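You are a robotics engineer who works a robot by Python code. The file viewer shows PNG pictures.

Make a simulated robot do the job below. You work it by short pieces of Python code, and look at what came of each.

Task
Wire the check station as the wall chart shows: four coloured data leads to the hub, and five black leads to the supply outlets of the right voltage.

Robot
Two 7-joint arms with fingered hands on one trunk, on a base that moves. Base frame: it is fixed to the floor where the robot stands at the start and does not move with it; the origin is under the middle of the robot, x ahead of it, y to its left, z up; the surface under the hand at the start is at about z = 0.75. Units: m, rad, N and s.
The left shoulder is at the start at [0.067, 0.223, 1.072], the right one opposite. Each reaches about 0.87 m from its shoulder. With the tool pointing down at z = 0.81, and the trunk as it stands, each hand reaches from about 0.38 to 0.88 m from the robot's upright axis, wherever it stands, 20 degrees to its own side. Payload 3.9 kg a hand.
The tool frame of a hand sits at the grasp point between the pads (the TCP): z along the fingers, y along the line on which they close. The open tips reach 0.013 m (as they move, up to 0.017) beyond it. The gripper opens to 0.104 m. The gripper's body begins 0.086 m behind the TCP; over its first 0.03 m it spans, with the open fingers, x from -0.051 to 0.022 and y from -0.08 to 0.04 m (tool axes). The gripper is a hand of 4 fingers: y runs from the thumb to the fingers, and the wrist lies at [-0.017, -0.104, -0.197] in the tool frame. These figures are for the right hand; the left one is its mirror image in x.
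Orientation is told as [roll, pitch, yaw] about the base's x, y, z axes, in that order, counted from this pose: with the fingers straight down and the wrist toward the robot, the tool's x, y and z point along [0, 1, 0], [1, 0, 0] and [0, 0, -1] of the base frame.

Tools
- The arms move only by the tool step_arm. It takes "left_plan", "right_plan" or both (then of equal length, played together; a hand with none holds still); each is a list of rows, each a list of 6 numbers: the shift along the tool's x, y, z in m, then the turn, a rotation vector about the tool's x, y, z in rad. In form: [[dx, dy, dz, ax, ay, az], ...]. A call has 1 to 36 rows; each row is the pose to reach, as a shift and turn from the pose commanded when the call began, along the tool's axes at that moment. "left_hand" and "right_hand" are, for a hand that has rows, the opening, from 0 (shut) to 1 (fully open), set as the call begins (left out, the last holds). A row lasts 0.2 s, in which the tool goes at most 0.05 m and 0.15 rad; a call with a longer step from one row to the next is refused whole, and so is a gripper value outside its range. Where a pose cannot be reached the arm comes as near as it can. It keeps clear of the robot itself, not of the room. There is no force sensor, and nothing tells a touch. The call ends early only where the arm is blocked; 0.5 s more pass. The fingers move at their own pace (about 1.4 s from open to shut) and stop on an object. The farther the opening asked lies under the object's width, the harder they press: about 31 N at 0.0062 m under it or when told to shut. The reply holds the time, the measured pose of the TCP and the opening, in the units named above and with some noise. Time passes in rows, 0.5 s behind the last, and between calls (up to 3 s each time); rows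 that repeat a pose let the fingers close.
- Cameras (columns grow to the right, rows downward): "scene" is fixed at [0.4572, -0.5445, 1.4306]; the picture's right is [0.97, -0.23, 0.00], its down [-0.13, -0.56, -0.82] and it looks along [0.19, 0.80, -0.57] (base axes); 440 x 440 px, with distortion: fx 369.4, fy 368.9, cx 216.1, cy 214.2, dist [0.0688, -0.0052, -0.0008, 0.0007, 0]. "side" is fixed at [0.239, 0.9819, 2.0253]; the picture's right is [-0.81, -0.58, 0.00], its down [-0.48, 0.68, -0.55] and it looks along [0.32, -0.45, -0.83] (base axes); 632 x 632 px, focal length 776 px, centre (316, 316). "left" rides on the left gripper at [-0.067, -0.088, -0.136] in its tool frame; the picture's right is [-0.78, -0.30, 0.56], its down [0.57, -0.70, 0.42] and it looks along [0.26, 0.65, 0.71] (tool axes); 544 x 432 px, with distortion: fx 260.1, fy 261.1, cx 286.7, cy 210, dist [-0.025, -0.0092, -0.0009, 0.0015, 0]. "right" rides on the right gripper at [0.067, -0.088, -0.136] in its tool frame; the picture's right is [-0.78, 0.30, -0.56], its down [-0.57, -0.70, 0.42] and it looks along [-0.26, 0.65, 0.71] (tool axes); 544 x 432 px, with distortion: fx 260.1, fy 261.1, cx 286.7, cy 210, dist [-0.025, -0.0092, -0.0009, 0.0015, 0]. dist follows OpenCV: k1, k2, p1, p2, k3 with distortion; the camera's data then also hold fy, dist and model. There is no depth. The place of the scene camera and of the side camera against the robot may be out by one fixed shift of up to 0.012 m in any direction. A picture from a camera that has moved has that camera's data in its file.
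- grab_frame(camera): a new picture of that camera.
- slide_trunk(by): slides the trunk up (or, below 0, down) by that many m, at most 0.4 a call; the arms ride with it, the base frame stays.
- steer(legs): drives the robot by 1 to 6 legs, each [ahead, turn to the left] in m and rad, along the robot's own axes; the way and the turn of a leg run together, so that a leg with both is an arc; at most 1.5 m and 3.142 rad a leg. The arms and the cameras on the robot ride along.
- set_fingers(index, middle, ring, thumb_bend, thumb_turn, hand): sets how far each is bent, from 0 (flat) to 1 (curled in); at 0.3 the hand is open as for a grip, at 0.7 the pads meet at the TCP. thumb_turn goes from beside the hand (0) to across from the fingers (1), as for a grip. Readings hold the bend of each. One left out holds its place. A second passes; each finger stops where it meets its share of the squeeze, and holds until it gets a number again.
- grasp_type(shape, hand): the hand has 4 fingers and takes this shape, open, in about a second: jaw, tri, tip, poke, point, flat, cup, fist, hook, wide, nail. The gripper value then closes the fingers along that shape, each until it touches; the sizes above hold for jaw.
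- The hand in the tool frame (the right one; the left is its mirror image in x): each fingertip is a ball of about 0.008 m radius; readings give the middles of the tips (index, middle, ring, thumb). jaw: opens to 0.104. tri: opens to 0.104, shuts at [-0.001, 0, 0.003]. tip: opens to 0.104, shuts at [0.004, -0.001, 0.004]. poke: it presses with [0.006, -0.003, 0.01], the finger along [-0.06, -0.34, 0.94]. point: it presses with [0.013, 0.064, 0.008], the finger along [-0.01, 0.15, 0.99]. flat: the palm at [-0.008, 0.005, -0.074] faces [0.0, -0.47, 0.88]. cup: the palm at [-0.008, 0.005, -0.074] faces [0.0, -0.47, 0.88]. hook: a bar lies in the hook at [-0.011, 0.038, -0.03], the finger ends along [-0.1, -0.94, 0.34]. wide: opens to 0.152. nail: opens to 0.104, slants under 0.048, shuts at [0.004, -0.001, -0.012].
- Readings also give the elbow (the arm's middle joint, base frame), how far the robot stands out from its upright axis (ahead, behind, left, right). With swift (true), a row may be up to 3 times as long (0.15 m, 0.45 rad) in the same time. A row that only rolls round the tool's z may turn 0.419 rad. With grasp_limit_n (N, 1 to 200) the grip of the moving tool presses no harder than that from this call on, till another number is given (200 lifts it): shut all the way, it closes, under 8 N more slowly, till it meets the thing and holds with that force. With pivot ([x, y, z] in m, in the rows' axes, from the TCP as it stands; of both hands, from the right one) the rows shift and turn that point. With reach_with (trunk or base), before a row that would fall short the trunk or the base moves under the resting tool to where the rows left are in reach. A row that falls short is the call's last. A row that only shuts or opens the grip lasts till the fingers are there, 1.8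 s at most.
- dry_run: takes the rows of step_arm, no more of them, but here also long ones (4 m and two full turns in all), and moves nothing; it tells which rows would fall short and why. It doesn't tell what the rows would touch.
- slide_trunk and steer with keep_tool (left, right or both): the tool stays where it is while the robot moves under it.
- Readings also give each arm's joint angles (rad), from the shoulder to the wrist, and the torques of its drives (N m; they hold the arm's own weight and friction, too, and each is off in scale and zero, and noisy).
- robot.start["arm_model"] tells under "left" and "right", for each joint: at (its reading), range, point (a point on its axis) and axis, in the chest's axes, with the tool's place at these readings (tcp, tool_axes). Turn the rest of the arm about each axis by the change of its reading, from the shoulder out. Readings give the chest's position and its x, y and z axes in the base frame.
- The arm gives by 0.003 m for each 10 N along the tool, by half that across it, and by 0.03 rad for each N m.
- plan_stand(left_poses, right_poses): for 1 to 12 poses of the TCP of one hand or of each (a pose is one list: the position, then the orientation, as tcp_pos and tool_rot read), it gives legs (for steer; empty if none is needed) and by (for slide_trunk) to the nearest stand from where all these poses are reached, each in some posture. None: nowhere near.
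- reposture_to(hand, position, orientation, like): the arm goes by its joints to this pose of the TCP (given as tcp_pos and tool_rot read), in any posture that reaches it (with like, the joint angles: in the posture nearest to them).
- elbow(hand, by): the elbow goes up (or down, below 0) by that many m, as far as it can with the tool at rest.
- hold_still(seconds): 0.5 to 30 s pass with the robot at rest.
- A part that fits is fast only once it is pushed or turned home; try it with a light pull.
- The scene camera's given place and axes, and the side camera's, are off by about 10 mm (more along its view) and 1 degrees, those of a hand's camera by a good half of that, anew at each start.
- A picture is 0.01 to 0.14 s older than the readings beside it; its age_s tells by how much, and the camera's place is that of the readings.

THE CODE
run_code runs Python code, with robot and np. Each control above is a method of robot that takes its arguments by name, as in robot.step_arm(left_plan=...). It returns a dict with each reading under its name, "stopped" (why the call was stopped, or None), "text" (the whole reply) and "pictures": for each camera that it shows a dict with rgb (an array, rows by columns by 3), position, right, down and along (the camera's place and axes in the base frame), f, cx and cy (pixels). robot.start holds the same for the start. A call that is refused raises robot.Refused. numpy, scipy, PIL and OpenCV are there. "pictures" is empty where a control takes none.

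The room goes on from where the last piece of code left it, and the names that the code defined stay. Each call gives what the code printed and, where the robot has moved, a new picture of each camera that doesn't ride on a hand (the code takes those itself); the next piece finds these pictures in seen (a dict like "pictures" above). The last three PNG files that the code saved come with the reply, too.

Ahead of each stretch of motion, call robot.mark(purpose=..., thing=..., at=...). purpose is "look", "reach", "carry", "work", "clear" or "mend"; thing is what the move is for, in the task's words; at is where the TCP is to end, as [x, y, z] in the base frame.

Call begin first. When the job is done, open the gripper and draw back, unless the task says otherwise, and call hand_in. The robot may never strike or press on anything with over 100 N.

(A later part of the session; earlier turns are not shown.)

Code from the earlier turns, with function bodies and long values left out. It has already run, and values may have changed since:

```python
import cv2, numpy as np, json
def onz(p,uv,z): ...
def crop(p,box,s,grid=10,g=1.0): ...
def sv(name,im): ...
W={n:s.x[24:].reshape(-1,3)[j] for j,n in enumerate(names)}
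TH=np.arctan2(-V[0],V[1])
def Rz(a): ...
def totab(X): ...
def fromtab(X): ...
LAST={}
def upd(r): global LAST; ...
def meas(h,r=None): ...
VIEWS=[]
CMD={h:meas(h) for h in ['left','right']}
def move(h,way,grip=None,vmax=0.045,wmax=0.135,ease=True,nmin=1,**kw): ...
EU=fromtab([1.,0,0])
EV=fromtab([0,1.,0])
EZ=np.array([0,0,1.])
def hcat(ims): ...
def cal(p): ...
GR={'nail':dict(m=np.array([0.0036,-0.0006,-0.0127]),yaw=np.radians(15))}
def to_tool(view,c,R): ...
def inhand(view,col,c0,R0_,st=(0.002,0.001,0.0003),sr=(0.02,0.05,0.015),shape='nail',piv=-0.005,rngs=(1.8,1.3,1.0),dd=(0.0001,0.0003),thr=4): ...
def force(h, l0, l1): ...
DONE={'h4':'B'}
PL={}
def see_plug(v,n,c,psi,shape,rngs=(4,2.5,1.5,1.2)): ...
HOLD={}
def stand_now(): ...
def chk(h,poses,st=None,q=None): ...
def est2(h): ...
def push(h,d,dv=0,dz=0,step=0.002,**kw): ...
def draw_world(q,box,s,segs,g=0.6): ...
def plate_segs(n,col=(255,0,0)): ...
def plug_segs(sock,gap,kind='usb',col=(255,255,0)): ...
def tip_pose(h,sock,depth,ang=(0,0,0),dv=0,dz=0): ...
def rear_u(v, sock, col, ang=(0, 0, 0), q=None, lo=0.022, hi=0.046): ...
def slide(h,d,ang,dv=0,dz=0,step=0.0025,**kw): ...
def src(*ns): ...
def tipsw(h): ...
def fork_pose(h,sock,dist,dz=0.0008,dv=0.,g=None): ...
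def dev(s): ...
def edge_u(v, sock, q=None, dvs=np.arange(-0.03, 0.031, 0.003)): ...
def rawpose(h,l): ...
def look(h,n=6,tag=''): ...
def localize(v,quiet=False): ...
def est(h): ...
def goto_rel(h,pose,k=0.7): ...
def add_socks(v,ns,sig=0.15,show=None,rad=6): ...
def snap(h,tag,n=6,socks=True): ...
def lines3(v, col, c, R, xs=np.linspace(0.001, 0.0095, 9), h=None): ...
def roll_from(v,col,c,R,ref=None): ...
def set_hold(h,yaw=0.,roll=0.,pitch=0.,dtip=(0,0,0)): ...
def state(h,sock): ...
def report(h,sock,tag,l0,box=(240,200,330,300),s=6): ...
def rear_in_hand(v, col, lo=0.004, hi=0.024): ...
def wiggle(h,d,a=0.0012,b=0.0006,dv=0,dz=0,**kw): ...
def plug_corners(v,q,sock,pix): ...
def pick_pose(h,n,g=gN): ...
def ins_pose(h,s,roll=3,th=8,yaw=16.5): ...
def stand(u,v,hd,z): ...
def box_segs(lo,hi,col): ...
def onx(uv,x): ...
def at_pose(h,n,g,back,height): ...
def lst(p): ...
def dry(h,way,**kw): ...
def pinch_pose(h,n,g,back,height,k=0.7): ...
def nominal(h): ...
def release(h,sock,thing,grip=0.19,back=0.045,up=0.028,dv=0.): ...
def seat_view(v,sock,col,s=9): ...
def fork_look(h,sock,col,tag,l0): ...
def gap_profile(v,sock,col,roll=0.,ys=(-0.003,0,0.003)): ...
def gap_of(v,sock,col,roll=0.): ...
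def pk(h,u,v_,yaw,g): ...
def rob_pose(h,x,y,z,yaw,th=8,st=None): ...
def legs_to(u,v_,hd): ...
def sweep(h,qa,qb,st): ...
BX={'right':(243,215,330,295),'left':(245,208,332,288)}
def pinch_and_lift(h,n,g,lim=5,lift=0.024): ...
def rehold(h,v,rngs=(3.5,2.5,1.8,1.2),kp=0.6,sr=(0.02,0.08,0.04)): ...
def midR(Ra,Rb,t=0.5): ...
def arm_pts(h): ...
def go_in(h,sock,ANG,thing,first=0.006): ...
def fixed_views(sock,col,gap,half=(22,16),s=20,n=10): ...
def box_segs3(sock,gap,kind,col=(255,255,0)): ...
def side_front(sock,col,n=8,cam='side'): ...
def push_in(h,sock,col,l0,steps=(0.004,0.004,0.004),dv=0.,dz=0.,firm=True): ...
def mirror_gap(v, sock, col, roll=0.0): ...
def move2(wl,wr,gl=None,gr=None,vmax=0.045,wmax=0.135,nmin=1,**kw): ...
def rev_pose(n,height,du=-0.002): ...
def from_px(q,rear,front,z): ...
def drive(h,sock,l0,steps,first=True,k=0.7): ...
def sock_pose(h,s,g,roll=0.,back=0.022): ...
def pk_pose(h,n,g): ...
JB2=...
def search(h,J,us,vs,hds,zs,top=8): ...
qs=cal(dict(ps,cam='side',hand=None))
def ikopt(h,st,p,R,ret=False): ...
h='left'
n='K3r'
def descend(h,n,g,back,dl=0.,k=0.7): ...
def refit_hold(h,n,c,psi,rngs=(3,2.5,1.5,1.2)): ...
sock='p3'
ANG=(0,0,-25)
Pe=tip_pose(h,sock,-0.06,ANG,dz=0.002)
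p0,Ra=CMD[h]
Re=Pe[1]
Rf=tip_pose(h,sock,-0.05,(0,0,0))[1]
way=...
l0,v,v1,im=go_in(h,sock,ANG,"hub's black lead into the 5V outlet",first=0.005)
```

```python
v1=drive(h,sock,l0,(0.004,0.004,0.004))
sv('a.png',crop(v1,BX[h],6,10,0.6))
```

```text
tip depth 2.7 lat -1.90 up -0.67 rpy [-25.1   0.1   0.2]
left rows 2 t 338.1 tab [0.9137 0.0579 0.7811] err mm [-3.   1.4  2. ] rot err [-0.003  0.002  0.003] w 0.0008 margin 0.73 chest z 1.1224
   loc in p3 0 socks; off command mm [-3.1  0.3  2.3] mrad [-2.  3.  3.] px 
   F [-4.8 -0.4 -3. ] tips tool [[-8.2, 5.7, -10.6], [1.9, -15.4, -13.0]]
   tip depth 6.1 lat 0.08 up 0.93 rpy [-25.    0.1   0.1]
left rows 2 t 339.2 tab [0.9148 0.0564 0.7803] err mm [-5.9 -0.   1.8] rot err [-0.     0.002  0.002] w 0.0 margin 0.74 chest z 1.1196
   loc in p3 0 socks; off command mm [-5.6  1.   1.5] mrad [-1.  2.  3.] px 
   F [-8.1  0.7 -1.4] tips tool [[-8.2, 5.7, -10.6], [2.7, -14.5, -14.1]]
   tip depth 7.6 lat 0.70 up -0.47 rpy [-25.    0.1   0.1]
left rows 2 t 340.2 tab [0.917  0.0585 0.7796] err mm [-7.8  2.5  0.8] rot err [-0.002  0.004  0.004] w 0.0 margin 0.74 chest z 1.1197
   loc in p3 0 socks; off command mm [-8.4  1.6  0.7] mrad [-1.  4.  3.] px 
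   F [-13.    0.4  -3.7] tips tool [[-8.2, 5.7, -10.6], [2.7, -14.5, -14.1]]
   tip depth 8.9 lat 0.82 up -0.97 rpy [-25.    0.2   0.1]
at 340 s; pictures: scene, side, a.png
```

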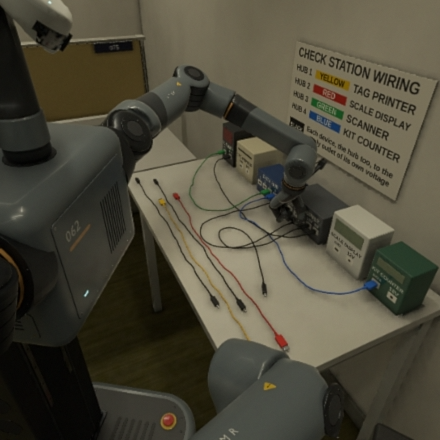

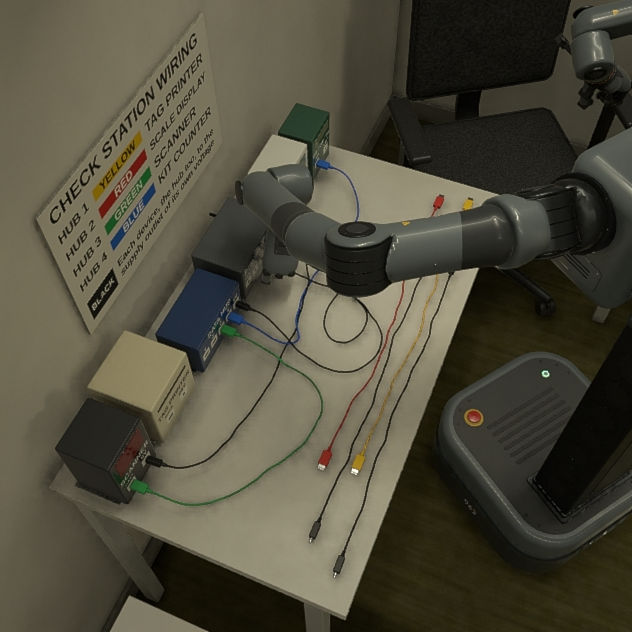

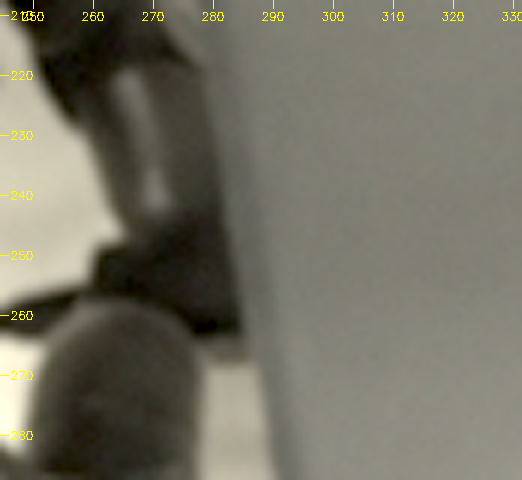

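```python
push(h,0.003,dv=-0.0008,step=0.0015); v1,im=report(h,sock,'in '+sock,l0,box=BX[h]); sv('a.png',im)
```

```text
left rows 3 t 341.2 tab [0.9201 0.0551 0.7804] err mm [-7.7 -0.   1.6] rot err [-0.     0.002  0.004] w 0.0 margin 0.73 chest z 1.1197
   loc in p3 0 socks; off command mm [-7.4  0.4  1.7] mrad [-1.  2.  4.] px 
   F [-11.    0.1  -3.3] tips tool [[-7.9, 6.7, -11.0], [1.7, -14.0, -12.7]]
   tip depth 12.8 lat -1.16 up 0.05 rpy [-25.    0.1   0.1]
at 341 s; pictures: scene, side, a.png
```

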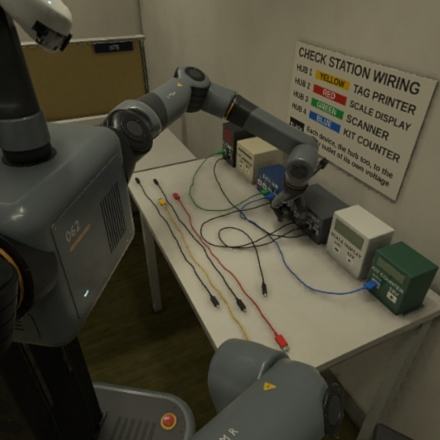

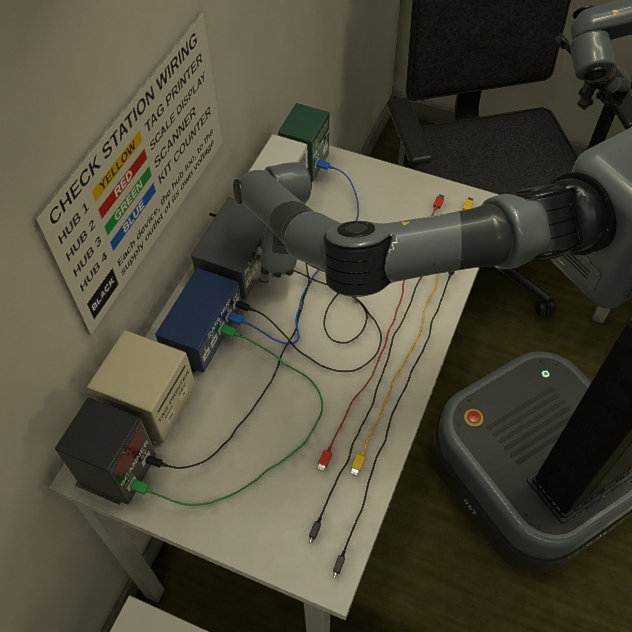

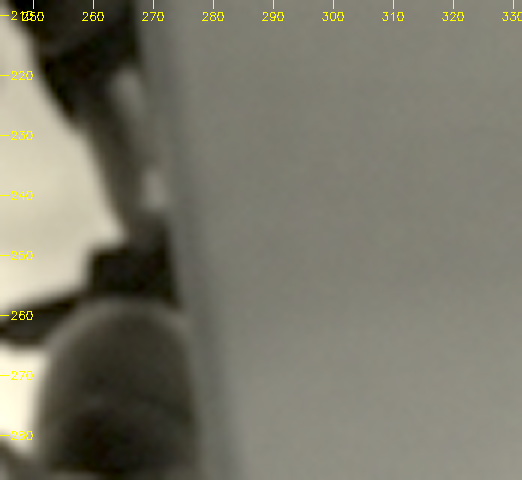

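```python
push(h,0.0028,step=0.0015); v1,im=report(h,sock,'in '+sock,l0,box=BX[h]); sv('a.png',im)
```

```text
left rows 2 t 342.1 tab [0.9217 0.0549 0.7818] err mm [-8.9 -0.2  3. ] rot err [-0.002  0.001  0.004] w 0.0 margin 0.73 chest z 1.1209
   loc in p3 0 socks; off command mm [-8.3  0.9  3.6] mrad [-1.  2.  4.] px 
   F [-12.9   0.1  -1.2] tips tool [[-7.9, 6.7, -11.0], [1.7, -14.0, -12.7]]
   tip depth 14.7 lat -0.64 up 1.93 rpy [-25.    0.1   0.1]
at 342 s; pictures: scene, side, a.png
```

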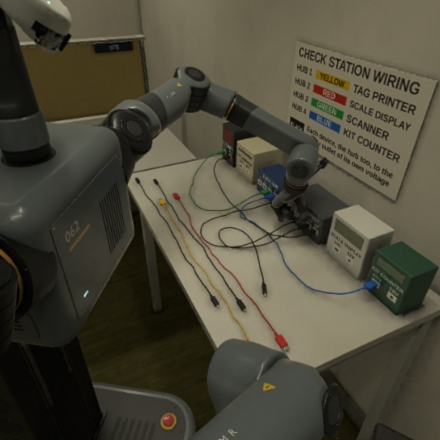

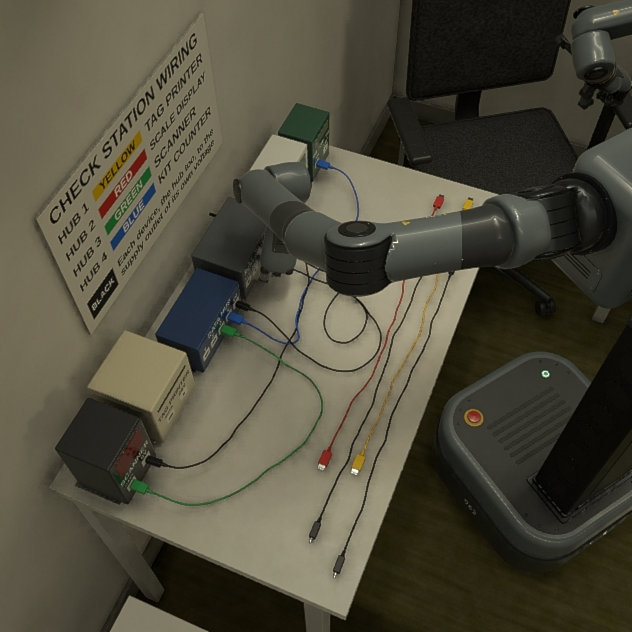

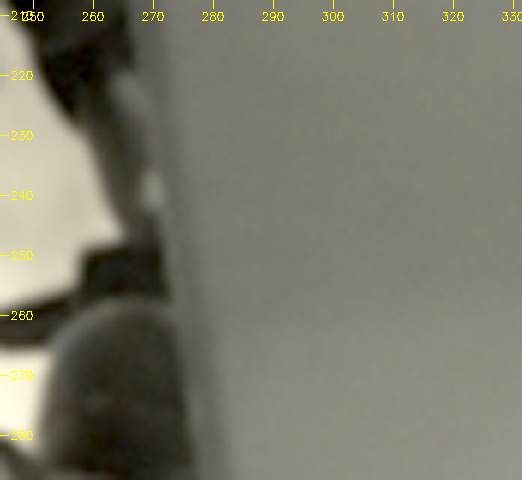

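```python
push(h,-0.0088,step=0.003); print(force(h,l0,LAST))
DONE[sock]='K'
v=release(h,sock,"hub's black lead",grip=0.16,back=0.065,up=0.03,dv=0.012)
mirror_gap(v,sock,'K',-25); gap_of(v,sock,'K',-25); mirror_gap(v,'p4','K',-20); mirror_gap(v,'p5','K'); sv('a.png',seat_view(v,sock,'K')); sv('b.png',v['rgb'])
```

```text
left rows 3 t 343.0 tab [0.9219 0.0552 0.7805] err mm [0.2 0.  1.7] rot err [-0.002 -0.003  0.007] w 0.0006 margin 0.74 chest z 1.1204
[1.1 1.9 2.5]
left rows 1 t 344.6 tab [0.9207 0.0556 0.779 ] err mm [-1.   0.5  0.2] rot err [-0.001  0.     0.004] w 0.0188 margin 0.74 chest z 1.1205
left rows 6 t 346.3 tab [0.8555 0.0659 0.8114] err mm [-1.3 -1.2  2.6] rot err [-0.001  0.     0.004] w 0.0178 margin 0.64 chest z 1.1205
    p1 [-0.8 -1.2] | p2(x) [-0.8 -1.3]
   loc after p3 1 socks; off command mm [-2.3  0.5  2.3] mrad [-1. -0.  4.] px 0.15
   p3: front 1.5 mirror -0.8 view 10.5 deg -> gap 0.83
   p3 front 1.6 rear 28.0
   p4: front 1.0 mirror -0.8 view 10.5 deg -> gap 0.58
   p5: front 0.9 mirror -0.7 view 10.5 deg -> gap 0.48
at 346 s; pictures: scene, side, a.png, b.png
```

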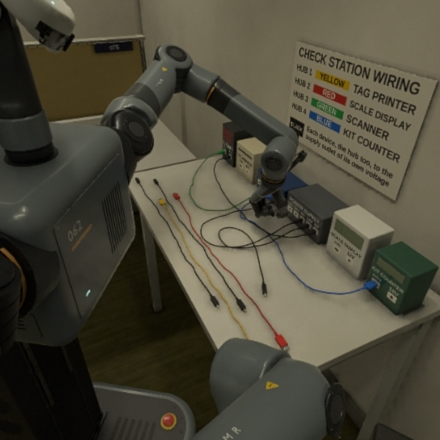

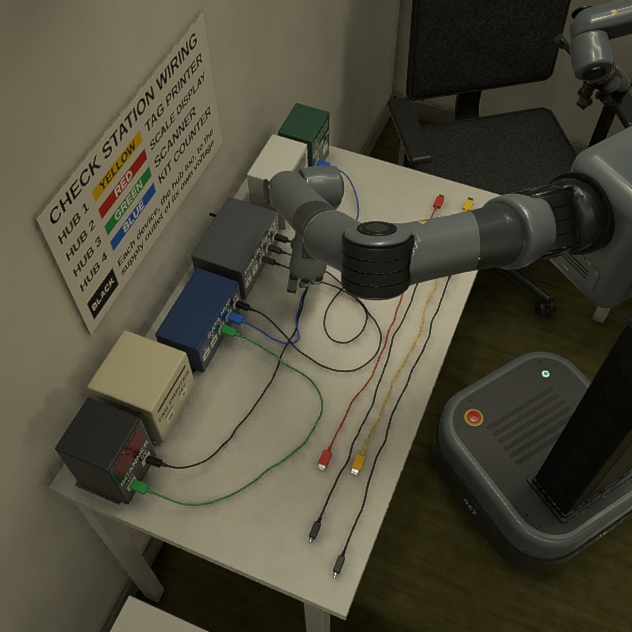

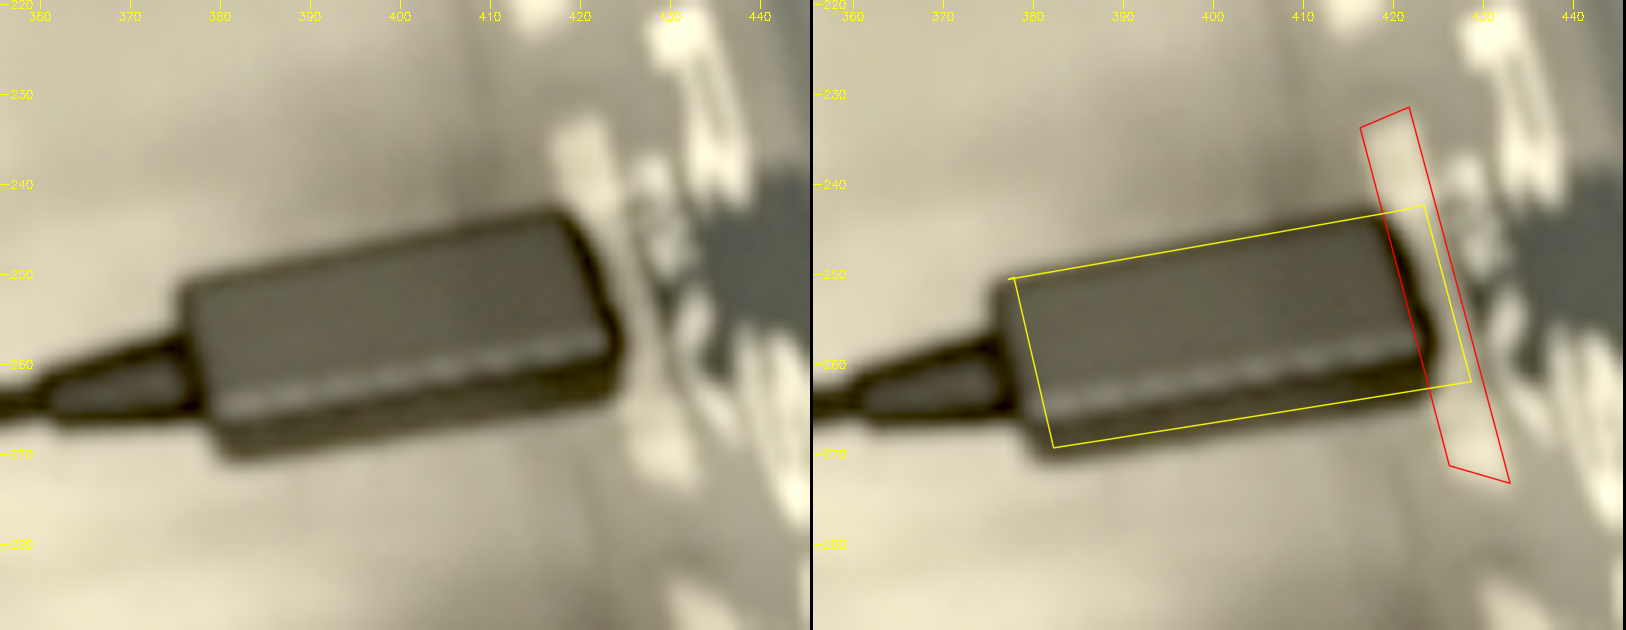

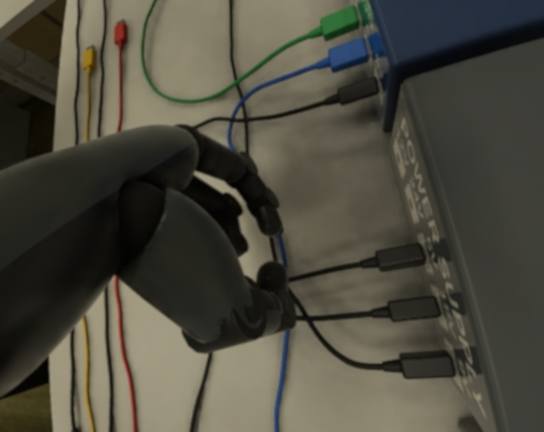

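```python
gap_of(v,'p4','K',-20); gap_of(v,'p5','K',0)
q=cal(v); box=(360,230,470,390)
sv('a.png',draw_world(q,box,6,sum([plug_segs(s_,0.0,'bar') for s_ in ('p3','p4','p5')],[])))
n='K2r'; g=dict(GR['bar'],th=np.radians(11)); p0,Ra=CMD[h]
for yawd in (-115,-108):
    PL[n]=(W[n].copy(),TH+np.radians(yawd)); Pk=at_pose(h,n,g,0.009,0.028); Pd=at_pose(h,n,g,0.009,0.007)
    way=[(fromtab([0.80,0.0,0.845]),midR(Ra,Pk[1],0.3)),(Pk[0]+EZ*0.035+EU*0.015+EV*0.015,midR(Ra,Pk[1],0.85)),Pk]; print(chk(h,way+[Pd])); dry(h,way+[Pd])
```

```text
p4 front 1.0 rear 28.0
   p5 front 1.0 rear 29.0
[0.3, 0.06, 0.08, 0.11]
dry: every row is in reach | left fingertips at the last pose, as now bent (base frame): [[0.738, 0.06, 0.759], [0.716, 0.084, 0.788], [0.71, 0.104, 0.792], [0.704, 0.065, 0.758]]
[0.31, 0.06, 0.07, 0.11]
dry: every row is in reach | left fingertips at the last pose, as now bent (base frame): [[0.737, 0.062, 0.759], [0.713, 0.084, 0.788], [0.704, 0.102, 0.792], [0.703, 0.063, 0.758]]
at 346 s; pictures: scene, side, a.png
```

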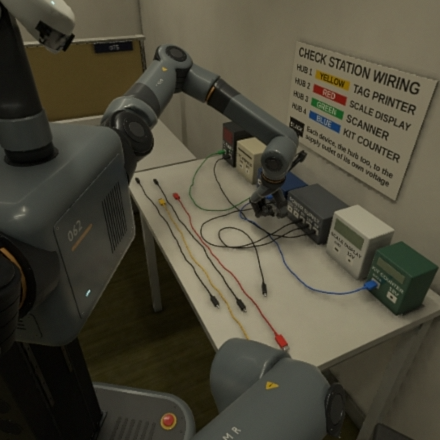

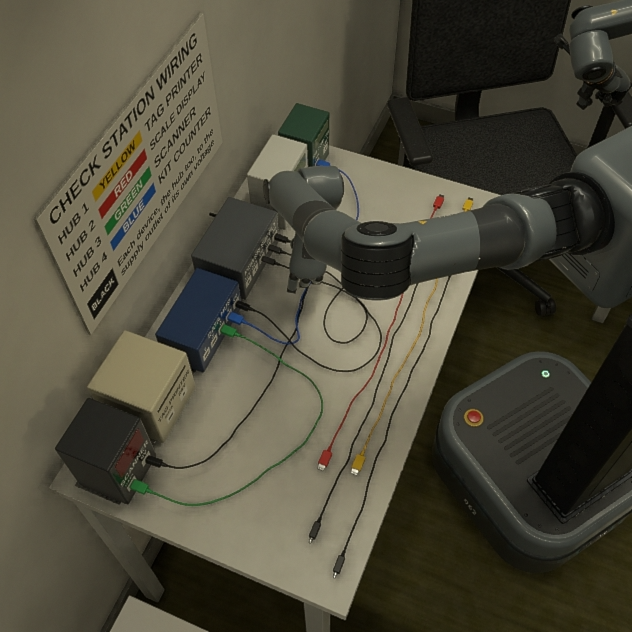

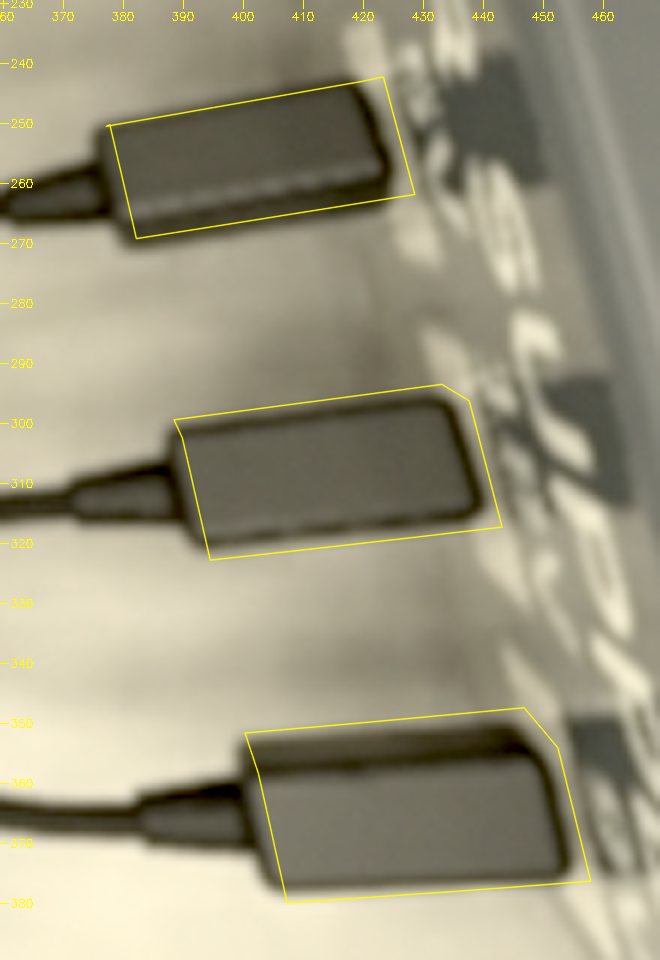

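```python
PL[n]=(W[n].copy(),TH+np.radians(-115)); Pk=at_pose(h,n,g,0.009,0.028)
way=[(fromtab([0.80,0.0,0.845]),midR(Ra,Pk[1],0.3)),(Pk[0]+EZ*0.03+EU*0.02+EV*0.01,midR(Ra,Pk[1],0.85)),Pk]
robot.mark(purpose='reach',thing="kit counter's black lead, free plug",at=lst(Pk[0]))
move(h,way,grip=0.21)
v=snap(h,'over '+n); c,psi,im=see_plug(v,n,*PL[n],'nail',rngs=(6,4,2.5,1.5,1.2)); sv('a.png',hcat([im,crop(v,(255,225,345,295),7,10,0.6)])); sv('b.png',v['rgb'])
```

```text
left rows 17 t 350.2 tab [ 0.7172 -0.099   0.7656] err mm [-0.6  1.   0.8] rot err [-0.002 -0.002 -0.   ] w 0.0212 margin 0.06 chest z 1.121
    sdD [-0.4 -0. ] | sdP [-0.6  0. ]
   loc over K2r 2 socks; off command mm [-0.4  0.5  1.9] mrad [-2. -3. -1.] px 0.09
   plug K2r [ 0.712  -0.11    0.7553] moved [ 0.2 -0.5] yaw -115.4 (76, 0.04, [1.1, -1.0]) tips [[-11.4, 19.6, 25.5], [-8.4, -18.8, 23.4]]
at 350 s; pictures: scene, side, a.png, b.png
```

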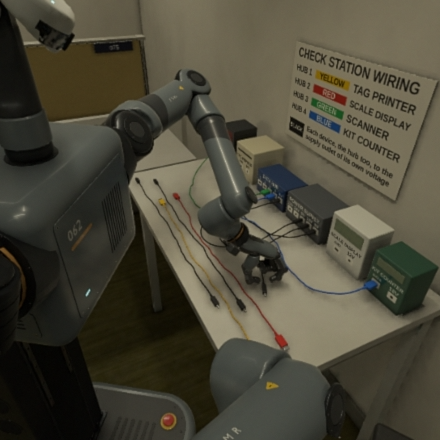

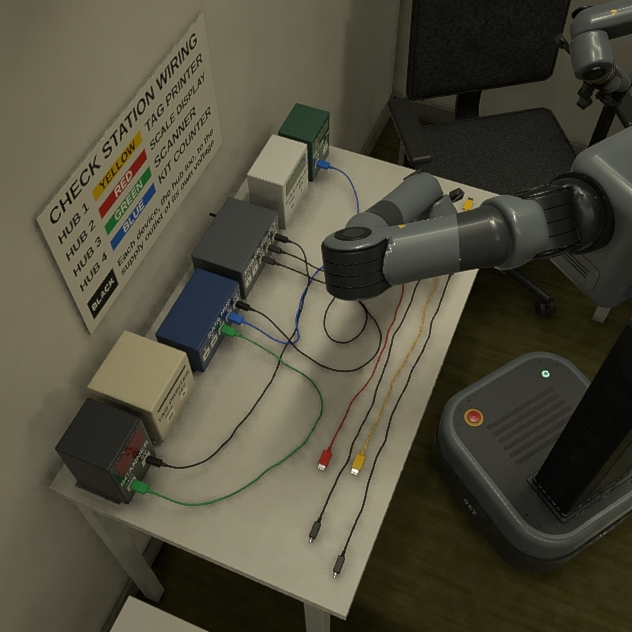

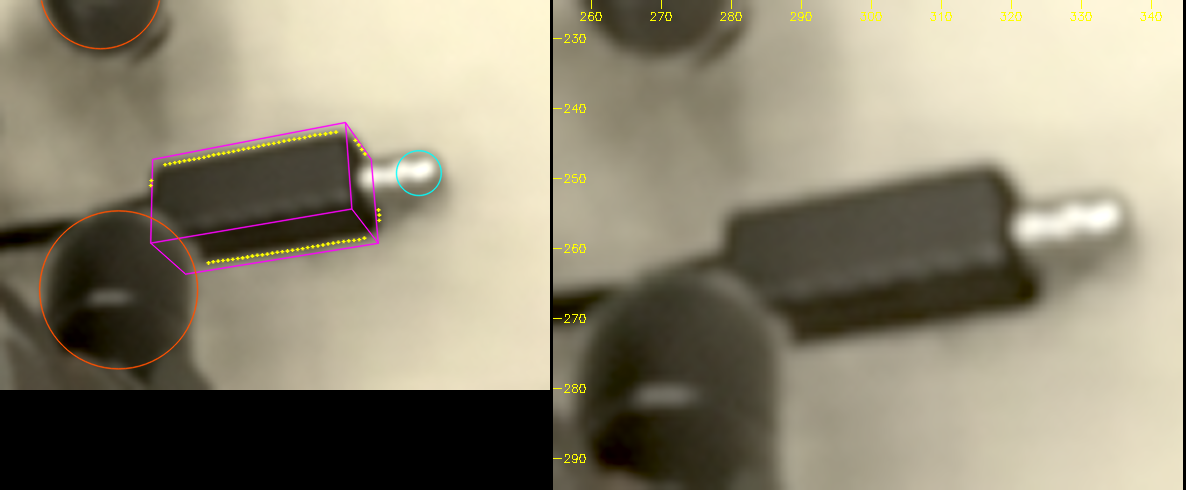

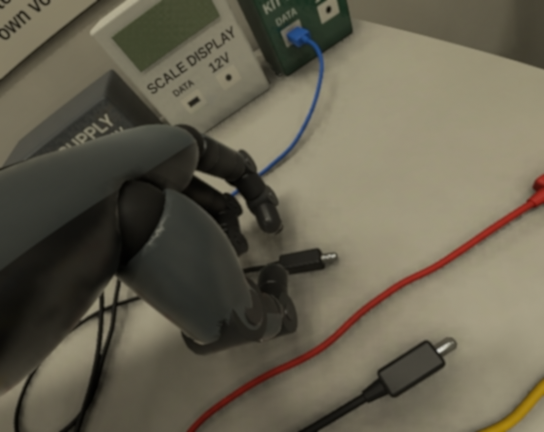

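```python
v,T=descend(h,n,g,0.0085,dl=-0.0007)
if T[:,2].max()<0.0075:
    im=pinch_and_lift(h,n,g); sv('a.png',im)
    sock='kcP'
    for roll in (-6,-9,-12):
        ANG=(0,0,roll); Pe=tip_pose(h,sock,-0.06,ANG,dz=0.002); p0,Ra=CMD[h]; Re=Pe[1]
        way=[(fromtab([0.745,-0.16,0.83]),midR(Ra,Re,0.3)),(fromtab([0.80,-0.255,0.83]),midR(Ra,Re,0.75)),Pe]
        print(roll,chk(h,way+[tip_pose(h,sock,0.014,ANG),tip_pose(h,sock,0.022,ANG)])); dry(h,way+[tip_pose(h,sock,0.022,ANG)])
else: sv('a.png',crop(v,BX[h],6,10,0.6)); sv('b.png',v['rgb'])
```

```text
left rows 5 t 351.6 tab [ 0.7167 -0.1003  0.7439] err mm [-0.8  0.7  1.7] rot err [-0.004 -0.    -0.004] w 0.0212 margin 0.1 chest z 1.1211
    p1(x) [-11.9  -1.4] | p2(x) [14.5 13.3] | sdD [0.4 1.7] | sdP [0.2 1.8]
   loc down K2r 2 socks; off command mm [-1.2  0.3  3.9] mrad [-4. -2. -4.] px 0.14
   plug K2r [ 0.7119 -0.1098  0.7553] moved [-0.1  0.1] yaw -115.8 (74, 0.08, [1.1, -0.9]) tips [[-9.6, 19.2, 4.9], [-5.4, -18.2, 5.1]]
left rows 1 t 353.1 tab [ 0.7165 -0.1007  0.7434] err mm [-1.   0.4  1.2] rot err [-0.004 -0.    -0.004] w 0.0073 margin 0.1 chest z 1.121
    p1(x) [-1.3  4.1] | p2(x) [11.9 14.1] | sdD [0.3 1.5] | sdP [0.2 1.7]
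   loc pinch K2r 2 socks; off command mm [-1.3 -0.   3.3] mrad [-4. -2. -3.] px 0.14
   plug K2r [ 0.7103 -0.1089  0.7553] moved [-1.6  0.9] yaw -117.2 (47, 0.04, [1.3, -0.9]) tips [[-6.9, 11.1, 3.5], [-7.1, -13.4, 4.4]]
pinch K2r shift mm [ 0.01 -0.02  0.01] rot deg [ 0.1 -0.1 -0. ] dim [ 0.8 -1.4] [(47, 0.04)] tip moved [ 0.02 -0.03  0.09]
left rows 4 t 354.4 tab [ 0.7181 -0.1018  0.7682] err mm [ 0.6 -0.7  2. ] rot err [-0.004 -0.    -0.004] w 0.0062 margin 0.06 chest z 1.121
    sdD [-0.3 -1.1] | sdP [-0.2 -1.1]
   loc lift K2r 2 socks; off command mm [ 0.1 -0.4  2.1] mrad [-4. -2. -2.] px 0.05
lift K2r shift mm [ 0.42 -0.42  0.02] rot deg [ 0.1 -1.   0.1] dim [ 0.7 -1.9] [(45, 0.05)] tip moved [ 0.47 -0.37  0.57]
   in hand: pinch moved [ 0.43 -0.38 -0.04] tip turned [0.   0.14 0.32] fit rpy [-0.  -0.8  0.1]
   tips [[-8.3, 8.1, -11.8], [-0.5, -15.0, -14.6]] [[-8.3, 8.1, -11.8], [-1.6, -14.8, -13.2]]
-6 [0.3, 0.4, 0.29, -1, -1]
dry: left hand would fall short: row 19 (row 19: joint 4 at its end (1 is at the shoulder); short by 0.018 m and 0.0 rad; the last pose is in reach with the trunk moved by -0.05 m; with reach_with the robot looks for a place from which the rows are in reach) | left fingertips at the last pose, as now bent (base frame): [[0.968, -0.05, 0.794], [0.95, -0.07, 0.833], [0.935, -0.082, 0.837], [0.974, -0.073, 
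-9 [0.29, 0.42, 0.34, -1, -1]
dry: left hand would fall short: row 19 (row 19: joint 4 at its end (1 is at the shoulder); short by 0.008 m and 0.0 rad; another posture of the arm reaches the last pose; with reach_with the robot looks for a place from which the rows are in reach) | left fingertips at the last pose, as now bent (base frame): [[0.968, -0.05, 0.794], [0.95, -0.068, 0.833], [0.934, -0.08, 0.837], [0.974, -0.073, 0.797]]
-12 [0.29, 0.45, 0.38, 0.25, 0.04]
dry: every row is in reach | left fingertips at the last pose, as now bent (base frame): [[0.968, -0.05, 0.793], [0.949, -0.066, 0.833], [0.934, -0.078, 0.838], [0.974, -0.072, 0.798]]
at 354 s; pictures: scene, side, a.png
```

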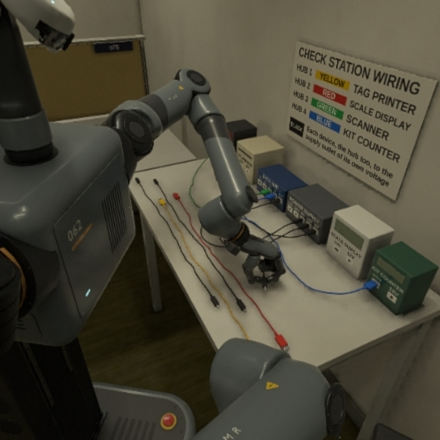

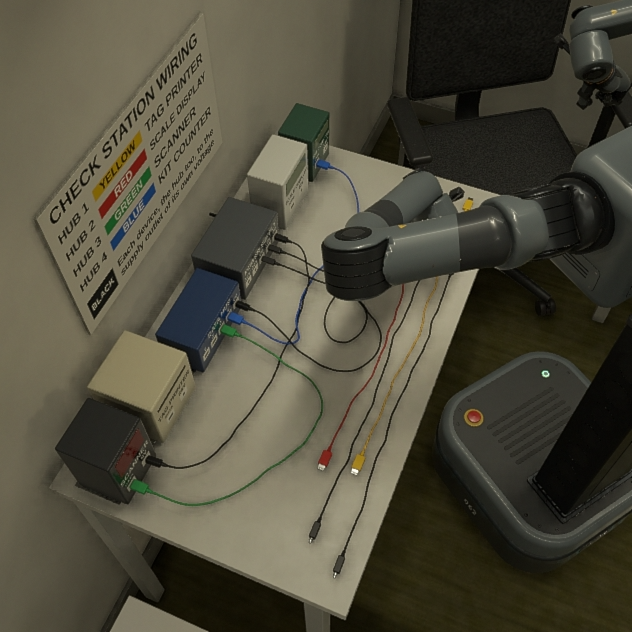

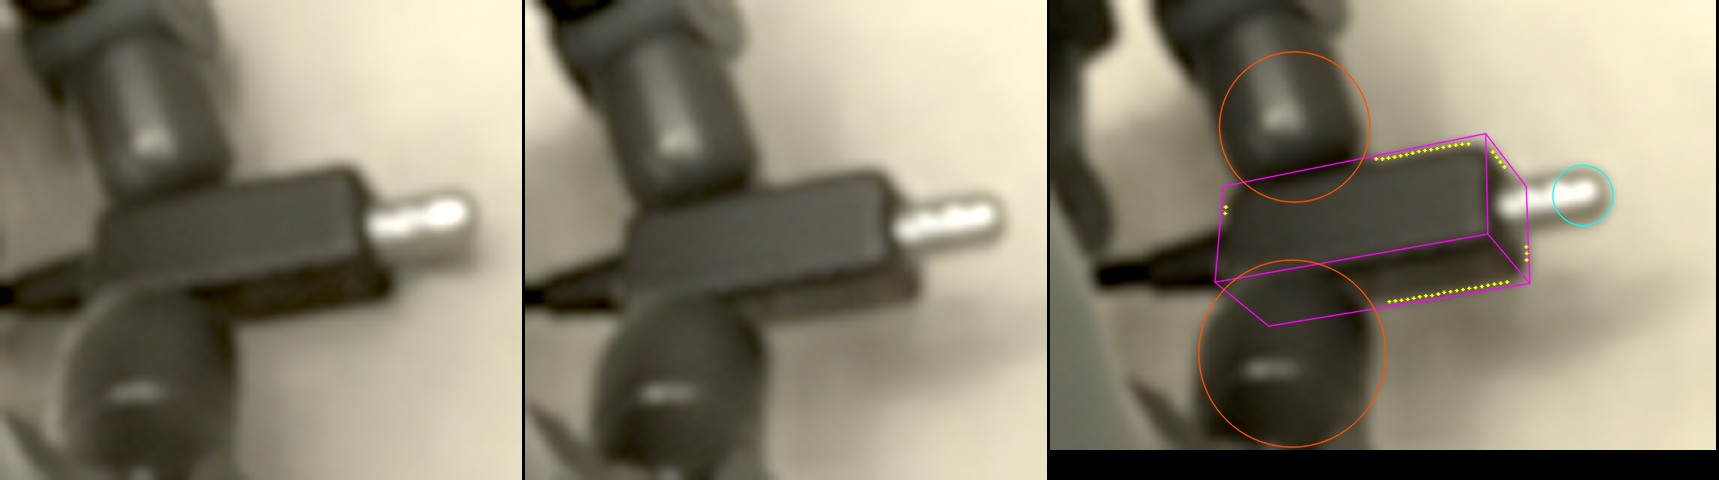

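```python
Jx={'kcP':tip_pose('left','kcP',0.022,(0,0,-4))}; Jx.update({k:JB2[k] for k in ('K5r','K4r','Rr','Yr','sdD','p2','prD','sdP')})
st=stand_now(); res_=[]
for fw in (0,0.02,0.04,0.06):
    for tr in (0,-5,-10,-15):
        for dz in (0,-0.04,-0.08,0.04):
            s_=st.copy(); a=st[2]+np.radians(tr/2); s_[:2]+=fw*np.array([np.cos(a),np.sin(a)]); s_[2]+=np.radians(tr); s_[3]+=dz
            ms=[]
            for k in Jx:
                ms.append(ikopt('left',s_,*Jx[k]))
                if ms[0]<0: break
            if ms[0]>0: res_.append((fw,tr,dz,ms))
print(list(Jx))
for r_ in res_: print(r_)
print(np.round(totab(onz(qs,(547,307),0.03)[0]),3),np.round(totab(onz(qs,(600,185),0.6)[0]),3))
```

```text
['kcP', 'K5r', 'K4r', 'Rr', 'Yr', 'sdD', 'p2', 'prD', 'sdP']
(0, -5, -0.04, [0.26, -1, -1, 0.39, 0.41, 0.44, 0.7, 0.52, 0.5])
(0, -5, -0.08, [0.24, -1, -1, 0.34, 0.35, 0.39, 0.62, 0.44, 0.45])
(0, -10, 0, [0.34, 0.08, 0.09, 0.4, 0.42, 0.49, 0.66, 0.58, 0.55])
(0, -10, -0.04, [0.32, -1, -1, 0.33, 0.35, 0.43, 0.56, 0.48, 0.49])
(0, -10, -0.08, [0.29, -1, -1, 0.27, 0.29, 0.37, 0.49, 0.38, 0.43])
(0, -10, 0.04, [0.27, 0.13, 0.17, 0.47, 0.5, 0.53, 0.82, 0.71, 0.59])
(0, -15, 0, [0.38, 0.05, 0.05, 0.34, 0.36, 0.48, 0.53, 0.56, 0.55])
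(0, -15, -0.04, [0.35, -1, -1, 0.26, 0.3, 0.44, 0.44, 0.46, 0.51])
(0, -15, -0.08, [0.31, -1, -1, 0.21, 0.23, 0.36, 0.36, 0.36, 0.44])
(0, -15, 0.04, [0.42, 0.11, 0.14, 0.42, 0.44, 0.54, 0.62, 0.69, 0.61])
(0.02, 0, -0.04, [0.26, -1, 0.09, 0.4, 0.43, 0.42, 0.74, 0.55, 0.48])
(0.02, 0, -0.08, [0.23, -1, -1, 0.35, 0.37, 0.38, 0.64, 0.47, 0.45])
(0.02, -5, 0, [0.34, 0.09, 0.11, 0.41, 0.44, 0.47, 0.76, 0.59, 0.53])
(0.02, -5, -0.04, [0.32, -1, -1, 0.34, 0.37, 0.44, 0.63, 0.49, 0.5])
(0.02, -5, -0.08, [0.28, -1, -1, 0.29, 0.32, 0.38, 0.56, 0.4, 0.45])
(0.02, -5, 0.04, [0.27, 0.15, 0.19, 0.49, 0.51, 0.51, 0.83, 0.73, 0.57])
(0.02, -10, 0, [0.38, 0.06, 0.07, 0.35, 0.39, 0.49, 0.58, 0.56, 0.55])
(0.02, -10, -0.04, [0.36, -1, -1, 0.28, 0.32, 0.42, 0.5, 0.45, 0.49])
(0.02, -10, -0.08, [0.32, -1, -1, 0.22, 0.26, 0.38, 0.43, 0.36, 0.44])
(0.02, -10, 0.04, [0.41, 0.12, 0.15, 0.43, 0.46, 0.53, 0.76, 0.68, 0.59])
(0.02, -15, 0, [0.42, 0.04, -1, 0.29, 0.33, 0.5, 0.48, 0.55, 0.55])
(0.02, -15, -0.04, [0.38, -1, -1, 0.22, 0.26, 0.43, 0.38, 0.44, 0.5])
(0.02, -15, -0.08, [0.33, -1, -1, 0.16, 0.2, 0.37, 0.3, 0.35, 0.43])
(0.02, -15, 0.04, [0.45, 0.1, 0.12, 0.38, 0.41, 0.55, 0.58, 0.67, 0.61])
(0.04, 0, 0, [0.34, 0.09, 0.16, 0.43, 0.47, 0.47, 0.78, 0.61, 0.53])
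(0.04, 0, -0.04, [0.32, -1, 0.06, 0.36, 0.4, 0.42, 0.71, 0.51, 0.48])
(0.04, 0, -0.08, [0.28, -1, -1, 0.31, 0.34, 0.39, 0.64, 0.43, 0.45])
(0.04, 0, 0.04, [0.27, 0.17, 0.21, 0.5, 0.53, 0.51, 0.86, 0.77, 0.57])
(0.04, -5, 0, [0.38, 0.07, 0.12, 0.37, 0.41, 0.48, 0.69, 0.56, 0.54])
(0.04, -5, -0.04, [0.36, -1, -1, 0.3, 0.34, 0.44, 0.57, 0.46, 0.5])
(0.04, -5, -0.08, [0.33, -1, -1, 0.25, 0.29, 0.38, 0.5, 0.37, 0.45])
(0.04, -5, 0.04, [0.4, 0.15, 0.17, 0.45, 0.48, 0.51, 0.82, 0.69, 0.58])
(0.04, -10, 0, [0.41, 0.06, 0.09, 0.31, 0.36, 0.48, 0.53, 0.54, 0.55])
(0.04, -10, -0.04, [0.37, -1, -1, 0.24, 0.29, 0.43, 0.44, 0.43, 0.49])
(0.04, -10, -0.08, [0.33, -1, -1, 0.18, 0.23, 0.37, 0.36, 0.33, 0.45])
(0.04, -10, 0.04, [0.45, 0.12, 0.13, 0.39, 0.43, 0.55, 0.63, 0.66, 0.6])
(0.04, -15, 0, [0.43, 0.04, -1, 0.25, 0.31, 0.5, 0.43, 0.54, 0.57])
(0.04, -15, -0.04, [0.39, -1, -1, 0.18, 0.24, 0.44, 0.33, 0.44, 0.49])
(0.04, -15, -0.08, [0.34, -1, -1, 0.12, 0.17, 0.36, 0.24, 0.34, 0.43])
(0.04, -15, 0.04, [0.46, 0.11, 0.11, 0.34, 0.39, 0.55, 0.53, 0.66, 0.61])
(0.06, 0, 0, [0.38, 0.08, 0.13, 0.39, 0.44, 0.47, 0.76, 0.58, 0.53])
(0.06, 0, -0.04, [0.36, -1, -1, 0.33, 0.38, 0.42, 0.66, 0.48, 0.49])
(0.06, 0, -0.08, [0.33, -1, -1, 0.27, 0.31, 0.39, 0.57, 0.39, 0.46])
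(0.06, 0, 0.04, [0.4, 0.17, 0.19, 0.47, 0.51, 0.52, 0.82, 0.72, 0.58])
(0.06, -5, 0, [0.4, 0.07, 0.1, 0.34, 0.39, 0.49, 0.59, 0.54, 0.55])
(0.06, -5, -0.04, [0.37, -1, -1, 0.27, 0.32, 0.43, 0.51, 0.43, 0.5])
(0.06, -5, -0.08, [0.34, -1, -1, 0.21, 0.25, 0.37, 0.43, 0.34, 0.44])
(0.06, -5, 0.04, [0.44, 0.15, 0.16, 0.41, 0.46, 0.52, 0.78, 0.66, 0.58])
(0.06, -10, 0, [0.43, 0.06, 0.07, 0.28, 0.34, 0.48, 0.48, 0.52, 0.55])
(0.06, -10, -0.04, [0.39, -1, -1, 0.21, 0.27, 0.43, 0.39, 0.42, 0.5])
(0.06, -10, -0.08, [0.35, -1, -1, 0.15, 0.2, 0.36, 0.3, 0.32, 0.44])
(0.06, -10, 0.04, [0.46, 0.13, 0.12, 0.36, 0.41, 0.55, 0.58, 0.64, 0.61])
(0.06, -15, 0, [0.45, 0.04, 0.04, 0.22, 0.29, 0.49, 0.38, 0.54, 0.57])
(0.06, -15, -0.04, [0.41, -1, -1, 0.15, 0.22, 0.42, 0.28, 0.43, 0.51])
(0.06, -15, -0.08, [0.36, -1, -1, 0.08, 0.14, 0.34, 0.19, 0.33, 0.43])
(0.06, -15, 0.04, [0.49, 0.11, 0.09, 0.31, 0.36, 0.55, 0.49, 0.65, 0.62])
[ 0.339 -0.625  0.03 ] [ 0.339 -0.598  0.6  ]
at 354 s; pictures: none, as the robot has not moved
```

```python
sock='kcP'; ANG=(0,0,-3)
robot.mark(purpose='carry',thing="kit counter's black lead to its 18V socket",at=lst(tip_pose(h,sock,-0.06,ANG)[0]))
r=upd(robot.slide_trunk(by=0.04)); r=upd(robot.steer(legs=[[0.055,0.]])); print(r['stopped'])
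for hh in ('left','right'): CMD[hh]=meas(hh)
st=stand_now(); print(np.round(totab(np.r_[st[:2],0]),3),np.degrees(st[2]-TH),st[3],np.round(totab(CMD[h][0]),3),LAST['left_width'])
Pe=tip_pose(h,sock,-0.06,ANG,dz=0.002); p0,Ra=CMD[h]; Re=Pe[1]
way=[(fromtab([0.775,-0.19,0.85]),midR(Ra,Re,0.3)),(fromtab([0.805,-0.27,0.83]),midR(Ra,Re,0.75)),Pe]
print(chk(h,way+[tip_pose(h,sock,0.014,ANG),tip_pose(h,sock,0.022,ANG)])); r=dry(h,way+[tip_pose(h,sock,0.022,ANG)])
if 'every row' in r['text']:
    move(h,way,grip=0,grasp_limit_n=14,vmax=0.035)
    v=snap(h,'before '+sock); im=rehold(h,v,kp=0.8,rngs=(5,3.5,2.5,1.8,1.2)); state(h,sock); sv('a.png',v['rgb']); sv('b.png',im)
```

```text
None
[ 0.302 -0.099  0.   ] -35.23381272619269 1.1626 [ 0.762 -0.131  0.808] 0.0062
[0.29, 0.42, 0.34, 0.29, 0.28]
dry: every row is in reach | left fingertips at the last pose, as now bent (base frame): [[0.97, -0.051, 0.793], [0.953, -0.073, 0.83], [0.937, -0.086, 0.834], [0.976, -0.074, 0.793]]
left rows 17 t 361.0 tab [ 0.8475 -0.2767  0.7807] err mm [ 0.3  0.3 -1.4] rot err [-0.001  0.004  0.003] w 0.0031 margin 0.18 chest z 1.161
    kcP(x) [ 4.4 -2.2]
   loc before kcP 0 socks; off command mm [ 1.1  0.1 -0.6] mrad [-0.  5.  2.] px 
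before kcP shift mm [ 0.72 -0.21  0.01] rot deg [ 0.1 -4.4  1.1] dim [ 0.3 -1.7] [(44, 0.06)] tip moved [0.85 0.4  2.49]
   in hand: pinch moved [ 1.35 -0.56 -0.05] tip turned [0.   1.01 2.27] fit rpy [-0.  -4.8  1.4]
   tip depth -57.9 lat 0.99 up 3.10 rpy [-3.  -3.1  1.9]
at 362 s; pictures: scene, side, a.png, b.png
```

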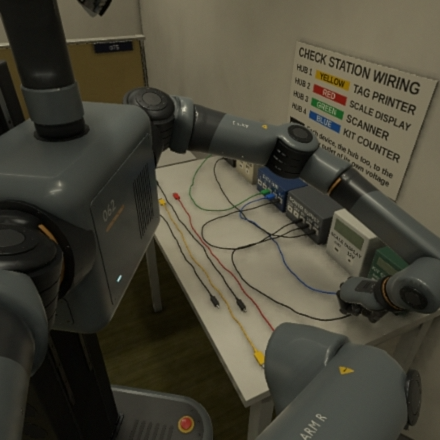

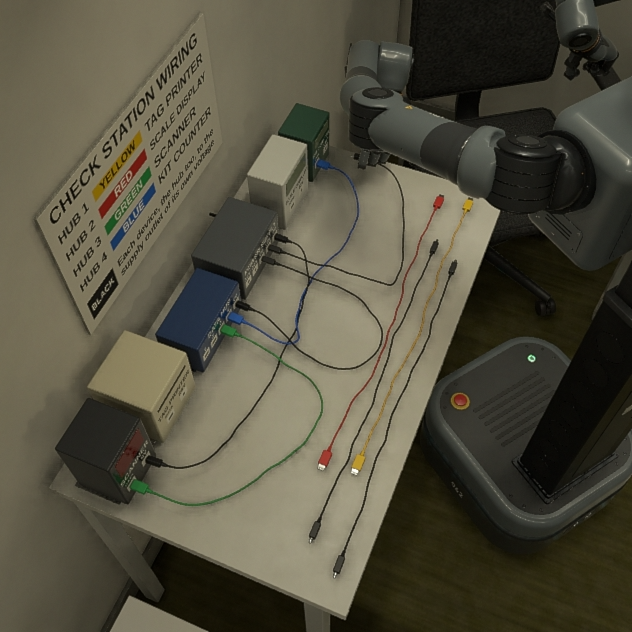

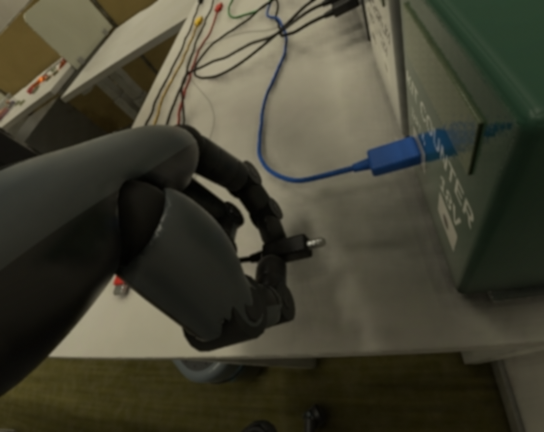

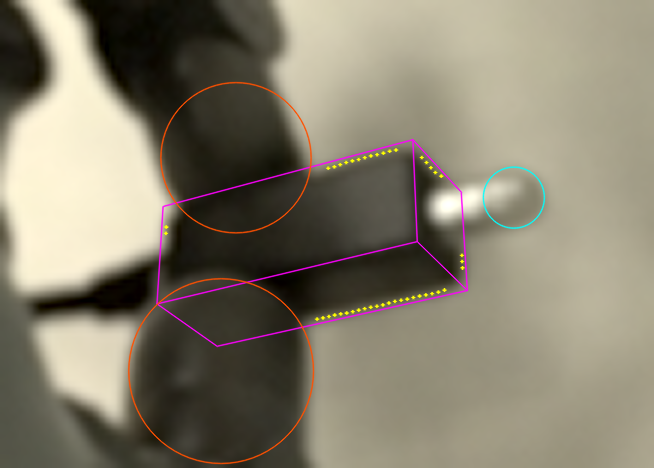

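```python
q=cal(v); box=(360,120,480,270)
sv('a.png',hcat([crop(v,box,7,10,0.6),draw_world(q,box,7,plate_segs('kcD')+plate_segs('kcP')+plug_segs('kcD',0.0008,'usb'))]))
print(np.round(totab(W['kcP']),4),np.round(totab(W['kcD']),4),[ (x['tag']) for x in VIEWS if 'kcP' in x.get('obs',{})])
mirror_gap(v,'kcD','B'); gap_of(v,'kcD','B')
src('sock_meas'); print(np.round(v['tips'][[0,3]]*1e3,1))
```

```text
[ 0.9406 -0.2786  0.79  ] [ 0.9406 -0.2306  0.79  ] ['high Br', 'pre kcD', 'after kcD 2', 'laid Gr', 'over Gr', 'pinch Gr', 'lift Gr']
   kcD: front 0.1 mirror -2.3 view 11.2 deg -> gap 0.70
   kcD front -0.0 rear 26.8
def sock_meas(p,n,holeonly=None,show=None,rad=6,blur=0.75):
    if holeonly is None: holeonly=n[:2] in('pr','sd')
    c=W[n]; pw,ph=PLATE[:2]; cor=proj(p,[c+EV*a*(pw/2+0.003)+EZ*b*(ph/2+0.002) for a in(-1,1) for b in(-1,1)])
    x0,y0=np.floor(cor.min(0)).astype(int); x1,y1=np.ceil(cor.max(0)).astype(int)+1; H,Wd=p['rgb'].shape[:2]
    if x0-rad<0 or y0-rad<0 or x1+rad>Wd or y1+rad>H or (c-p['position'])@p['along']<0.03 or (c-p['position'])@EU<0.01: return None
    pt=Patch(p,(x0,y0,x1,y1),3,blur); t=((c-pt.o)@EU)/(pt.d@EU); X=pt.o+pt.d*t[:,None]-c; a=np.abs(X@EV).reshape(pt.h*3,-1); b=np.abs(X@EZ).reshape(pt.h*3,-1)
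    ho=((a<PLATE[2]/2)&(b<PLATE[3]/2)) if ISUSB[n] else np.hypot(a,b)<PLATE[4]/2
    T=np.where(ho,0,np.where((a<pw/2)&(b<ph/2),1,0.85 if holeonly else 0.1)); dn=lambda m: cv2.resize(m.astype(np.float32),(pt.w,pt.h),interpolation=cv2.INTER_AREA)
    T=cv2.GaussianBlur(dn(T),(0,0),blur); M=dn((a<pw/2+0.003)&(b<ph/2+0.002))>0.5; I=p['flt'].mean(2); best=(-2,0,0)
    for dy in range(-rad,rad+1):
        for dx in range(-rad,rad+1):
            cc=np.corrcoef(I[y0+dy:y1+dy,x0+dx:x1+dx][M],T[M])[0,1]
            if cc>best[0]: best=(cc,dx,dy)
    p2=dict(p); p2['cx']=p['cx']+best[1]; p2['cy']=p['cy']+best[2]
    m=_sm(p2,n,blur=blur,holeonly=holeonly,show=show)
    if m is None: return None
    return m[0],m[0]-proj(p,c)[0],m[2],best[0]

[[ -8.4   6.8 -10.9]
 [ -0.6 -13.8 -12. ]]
at 362 s; pictures: a.png
```

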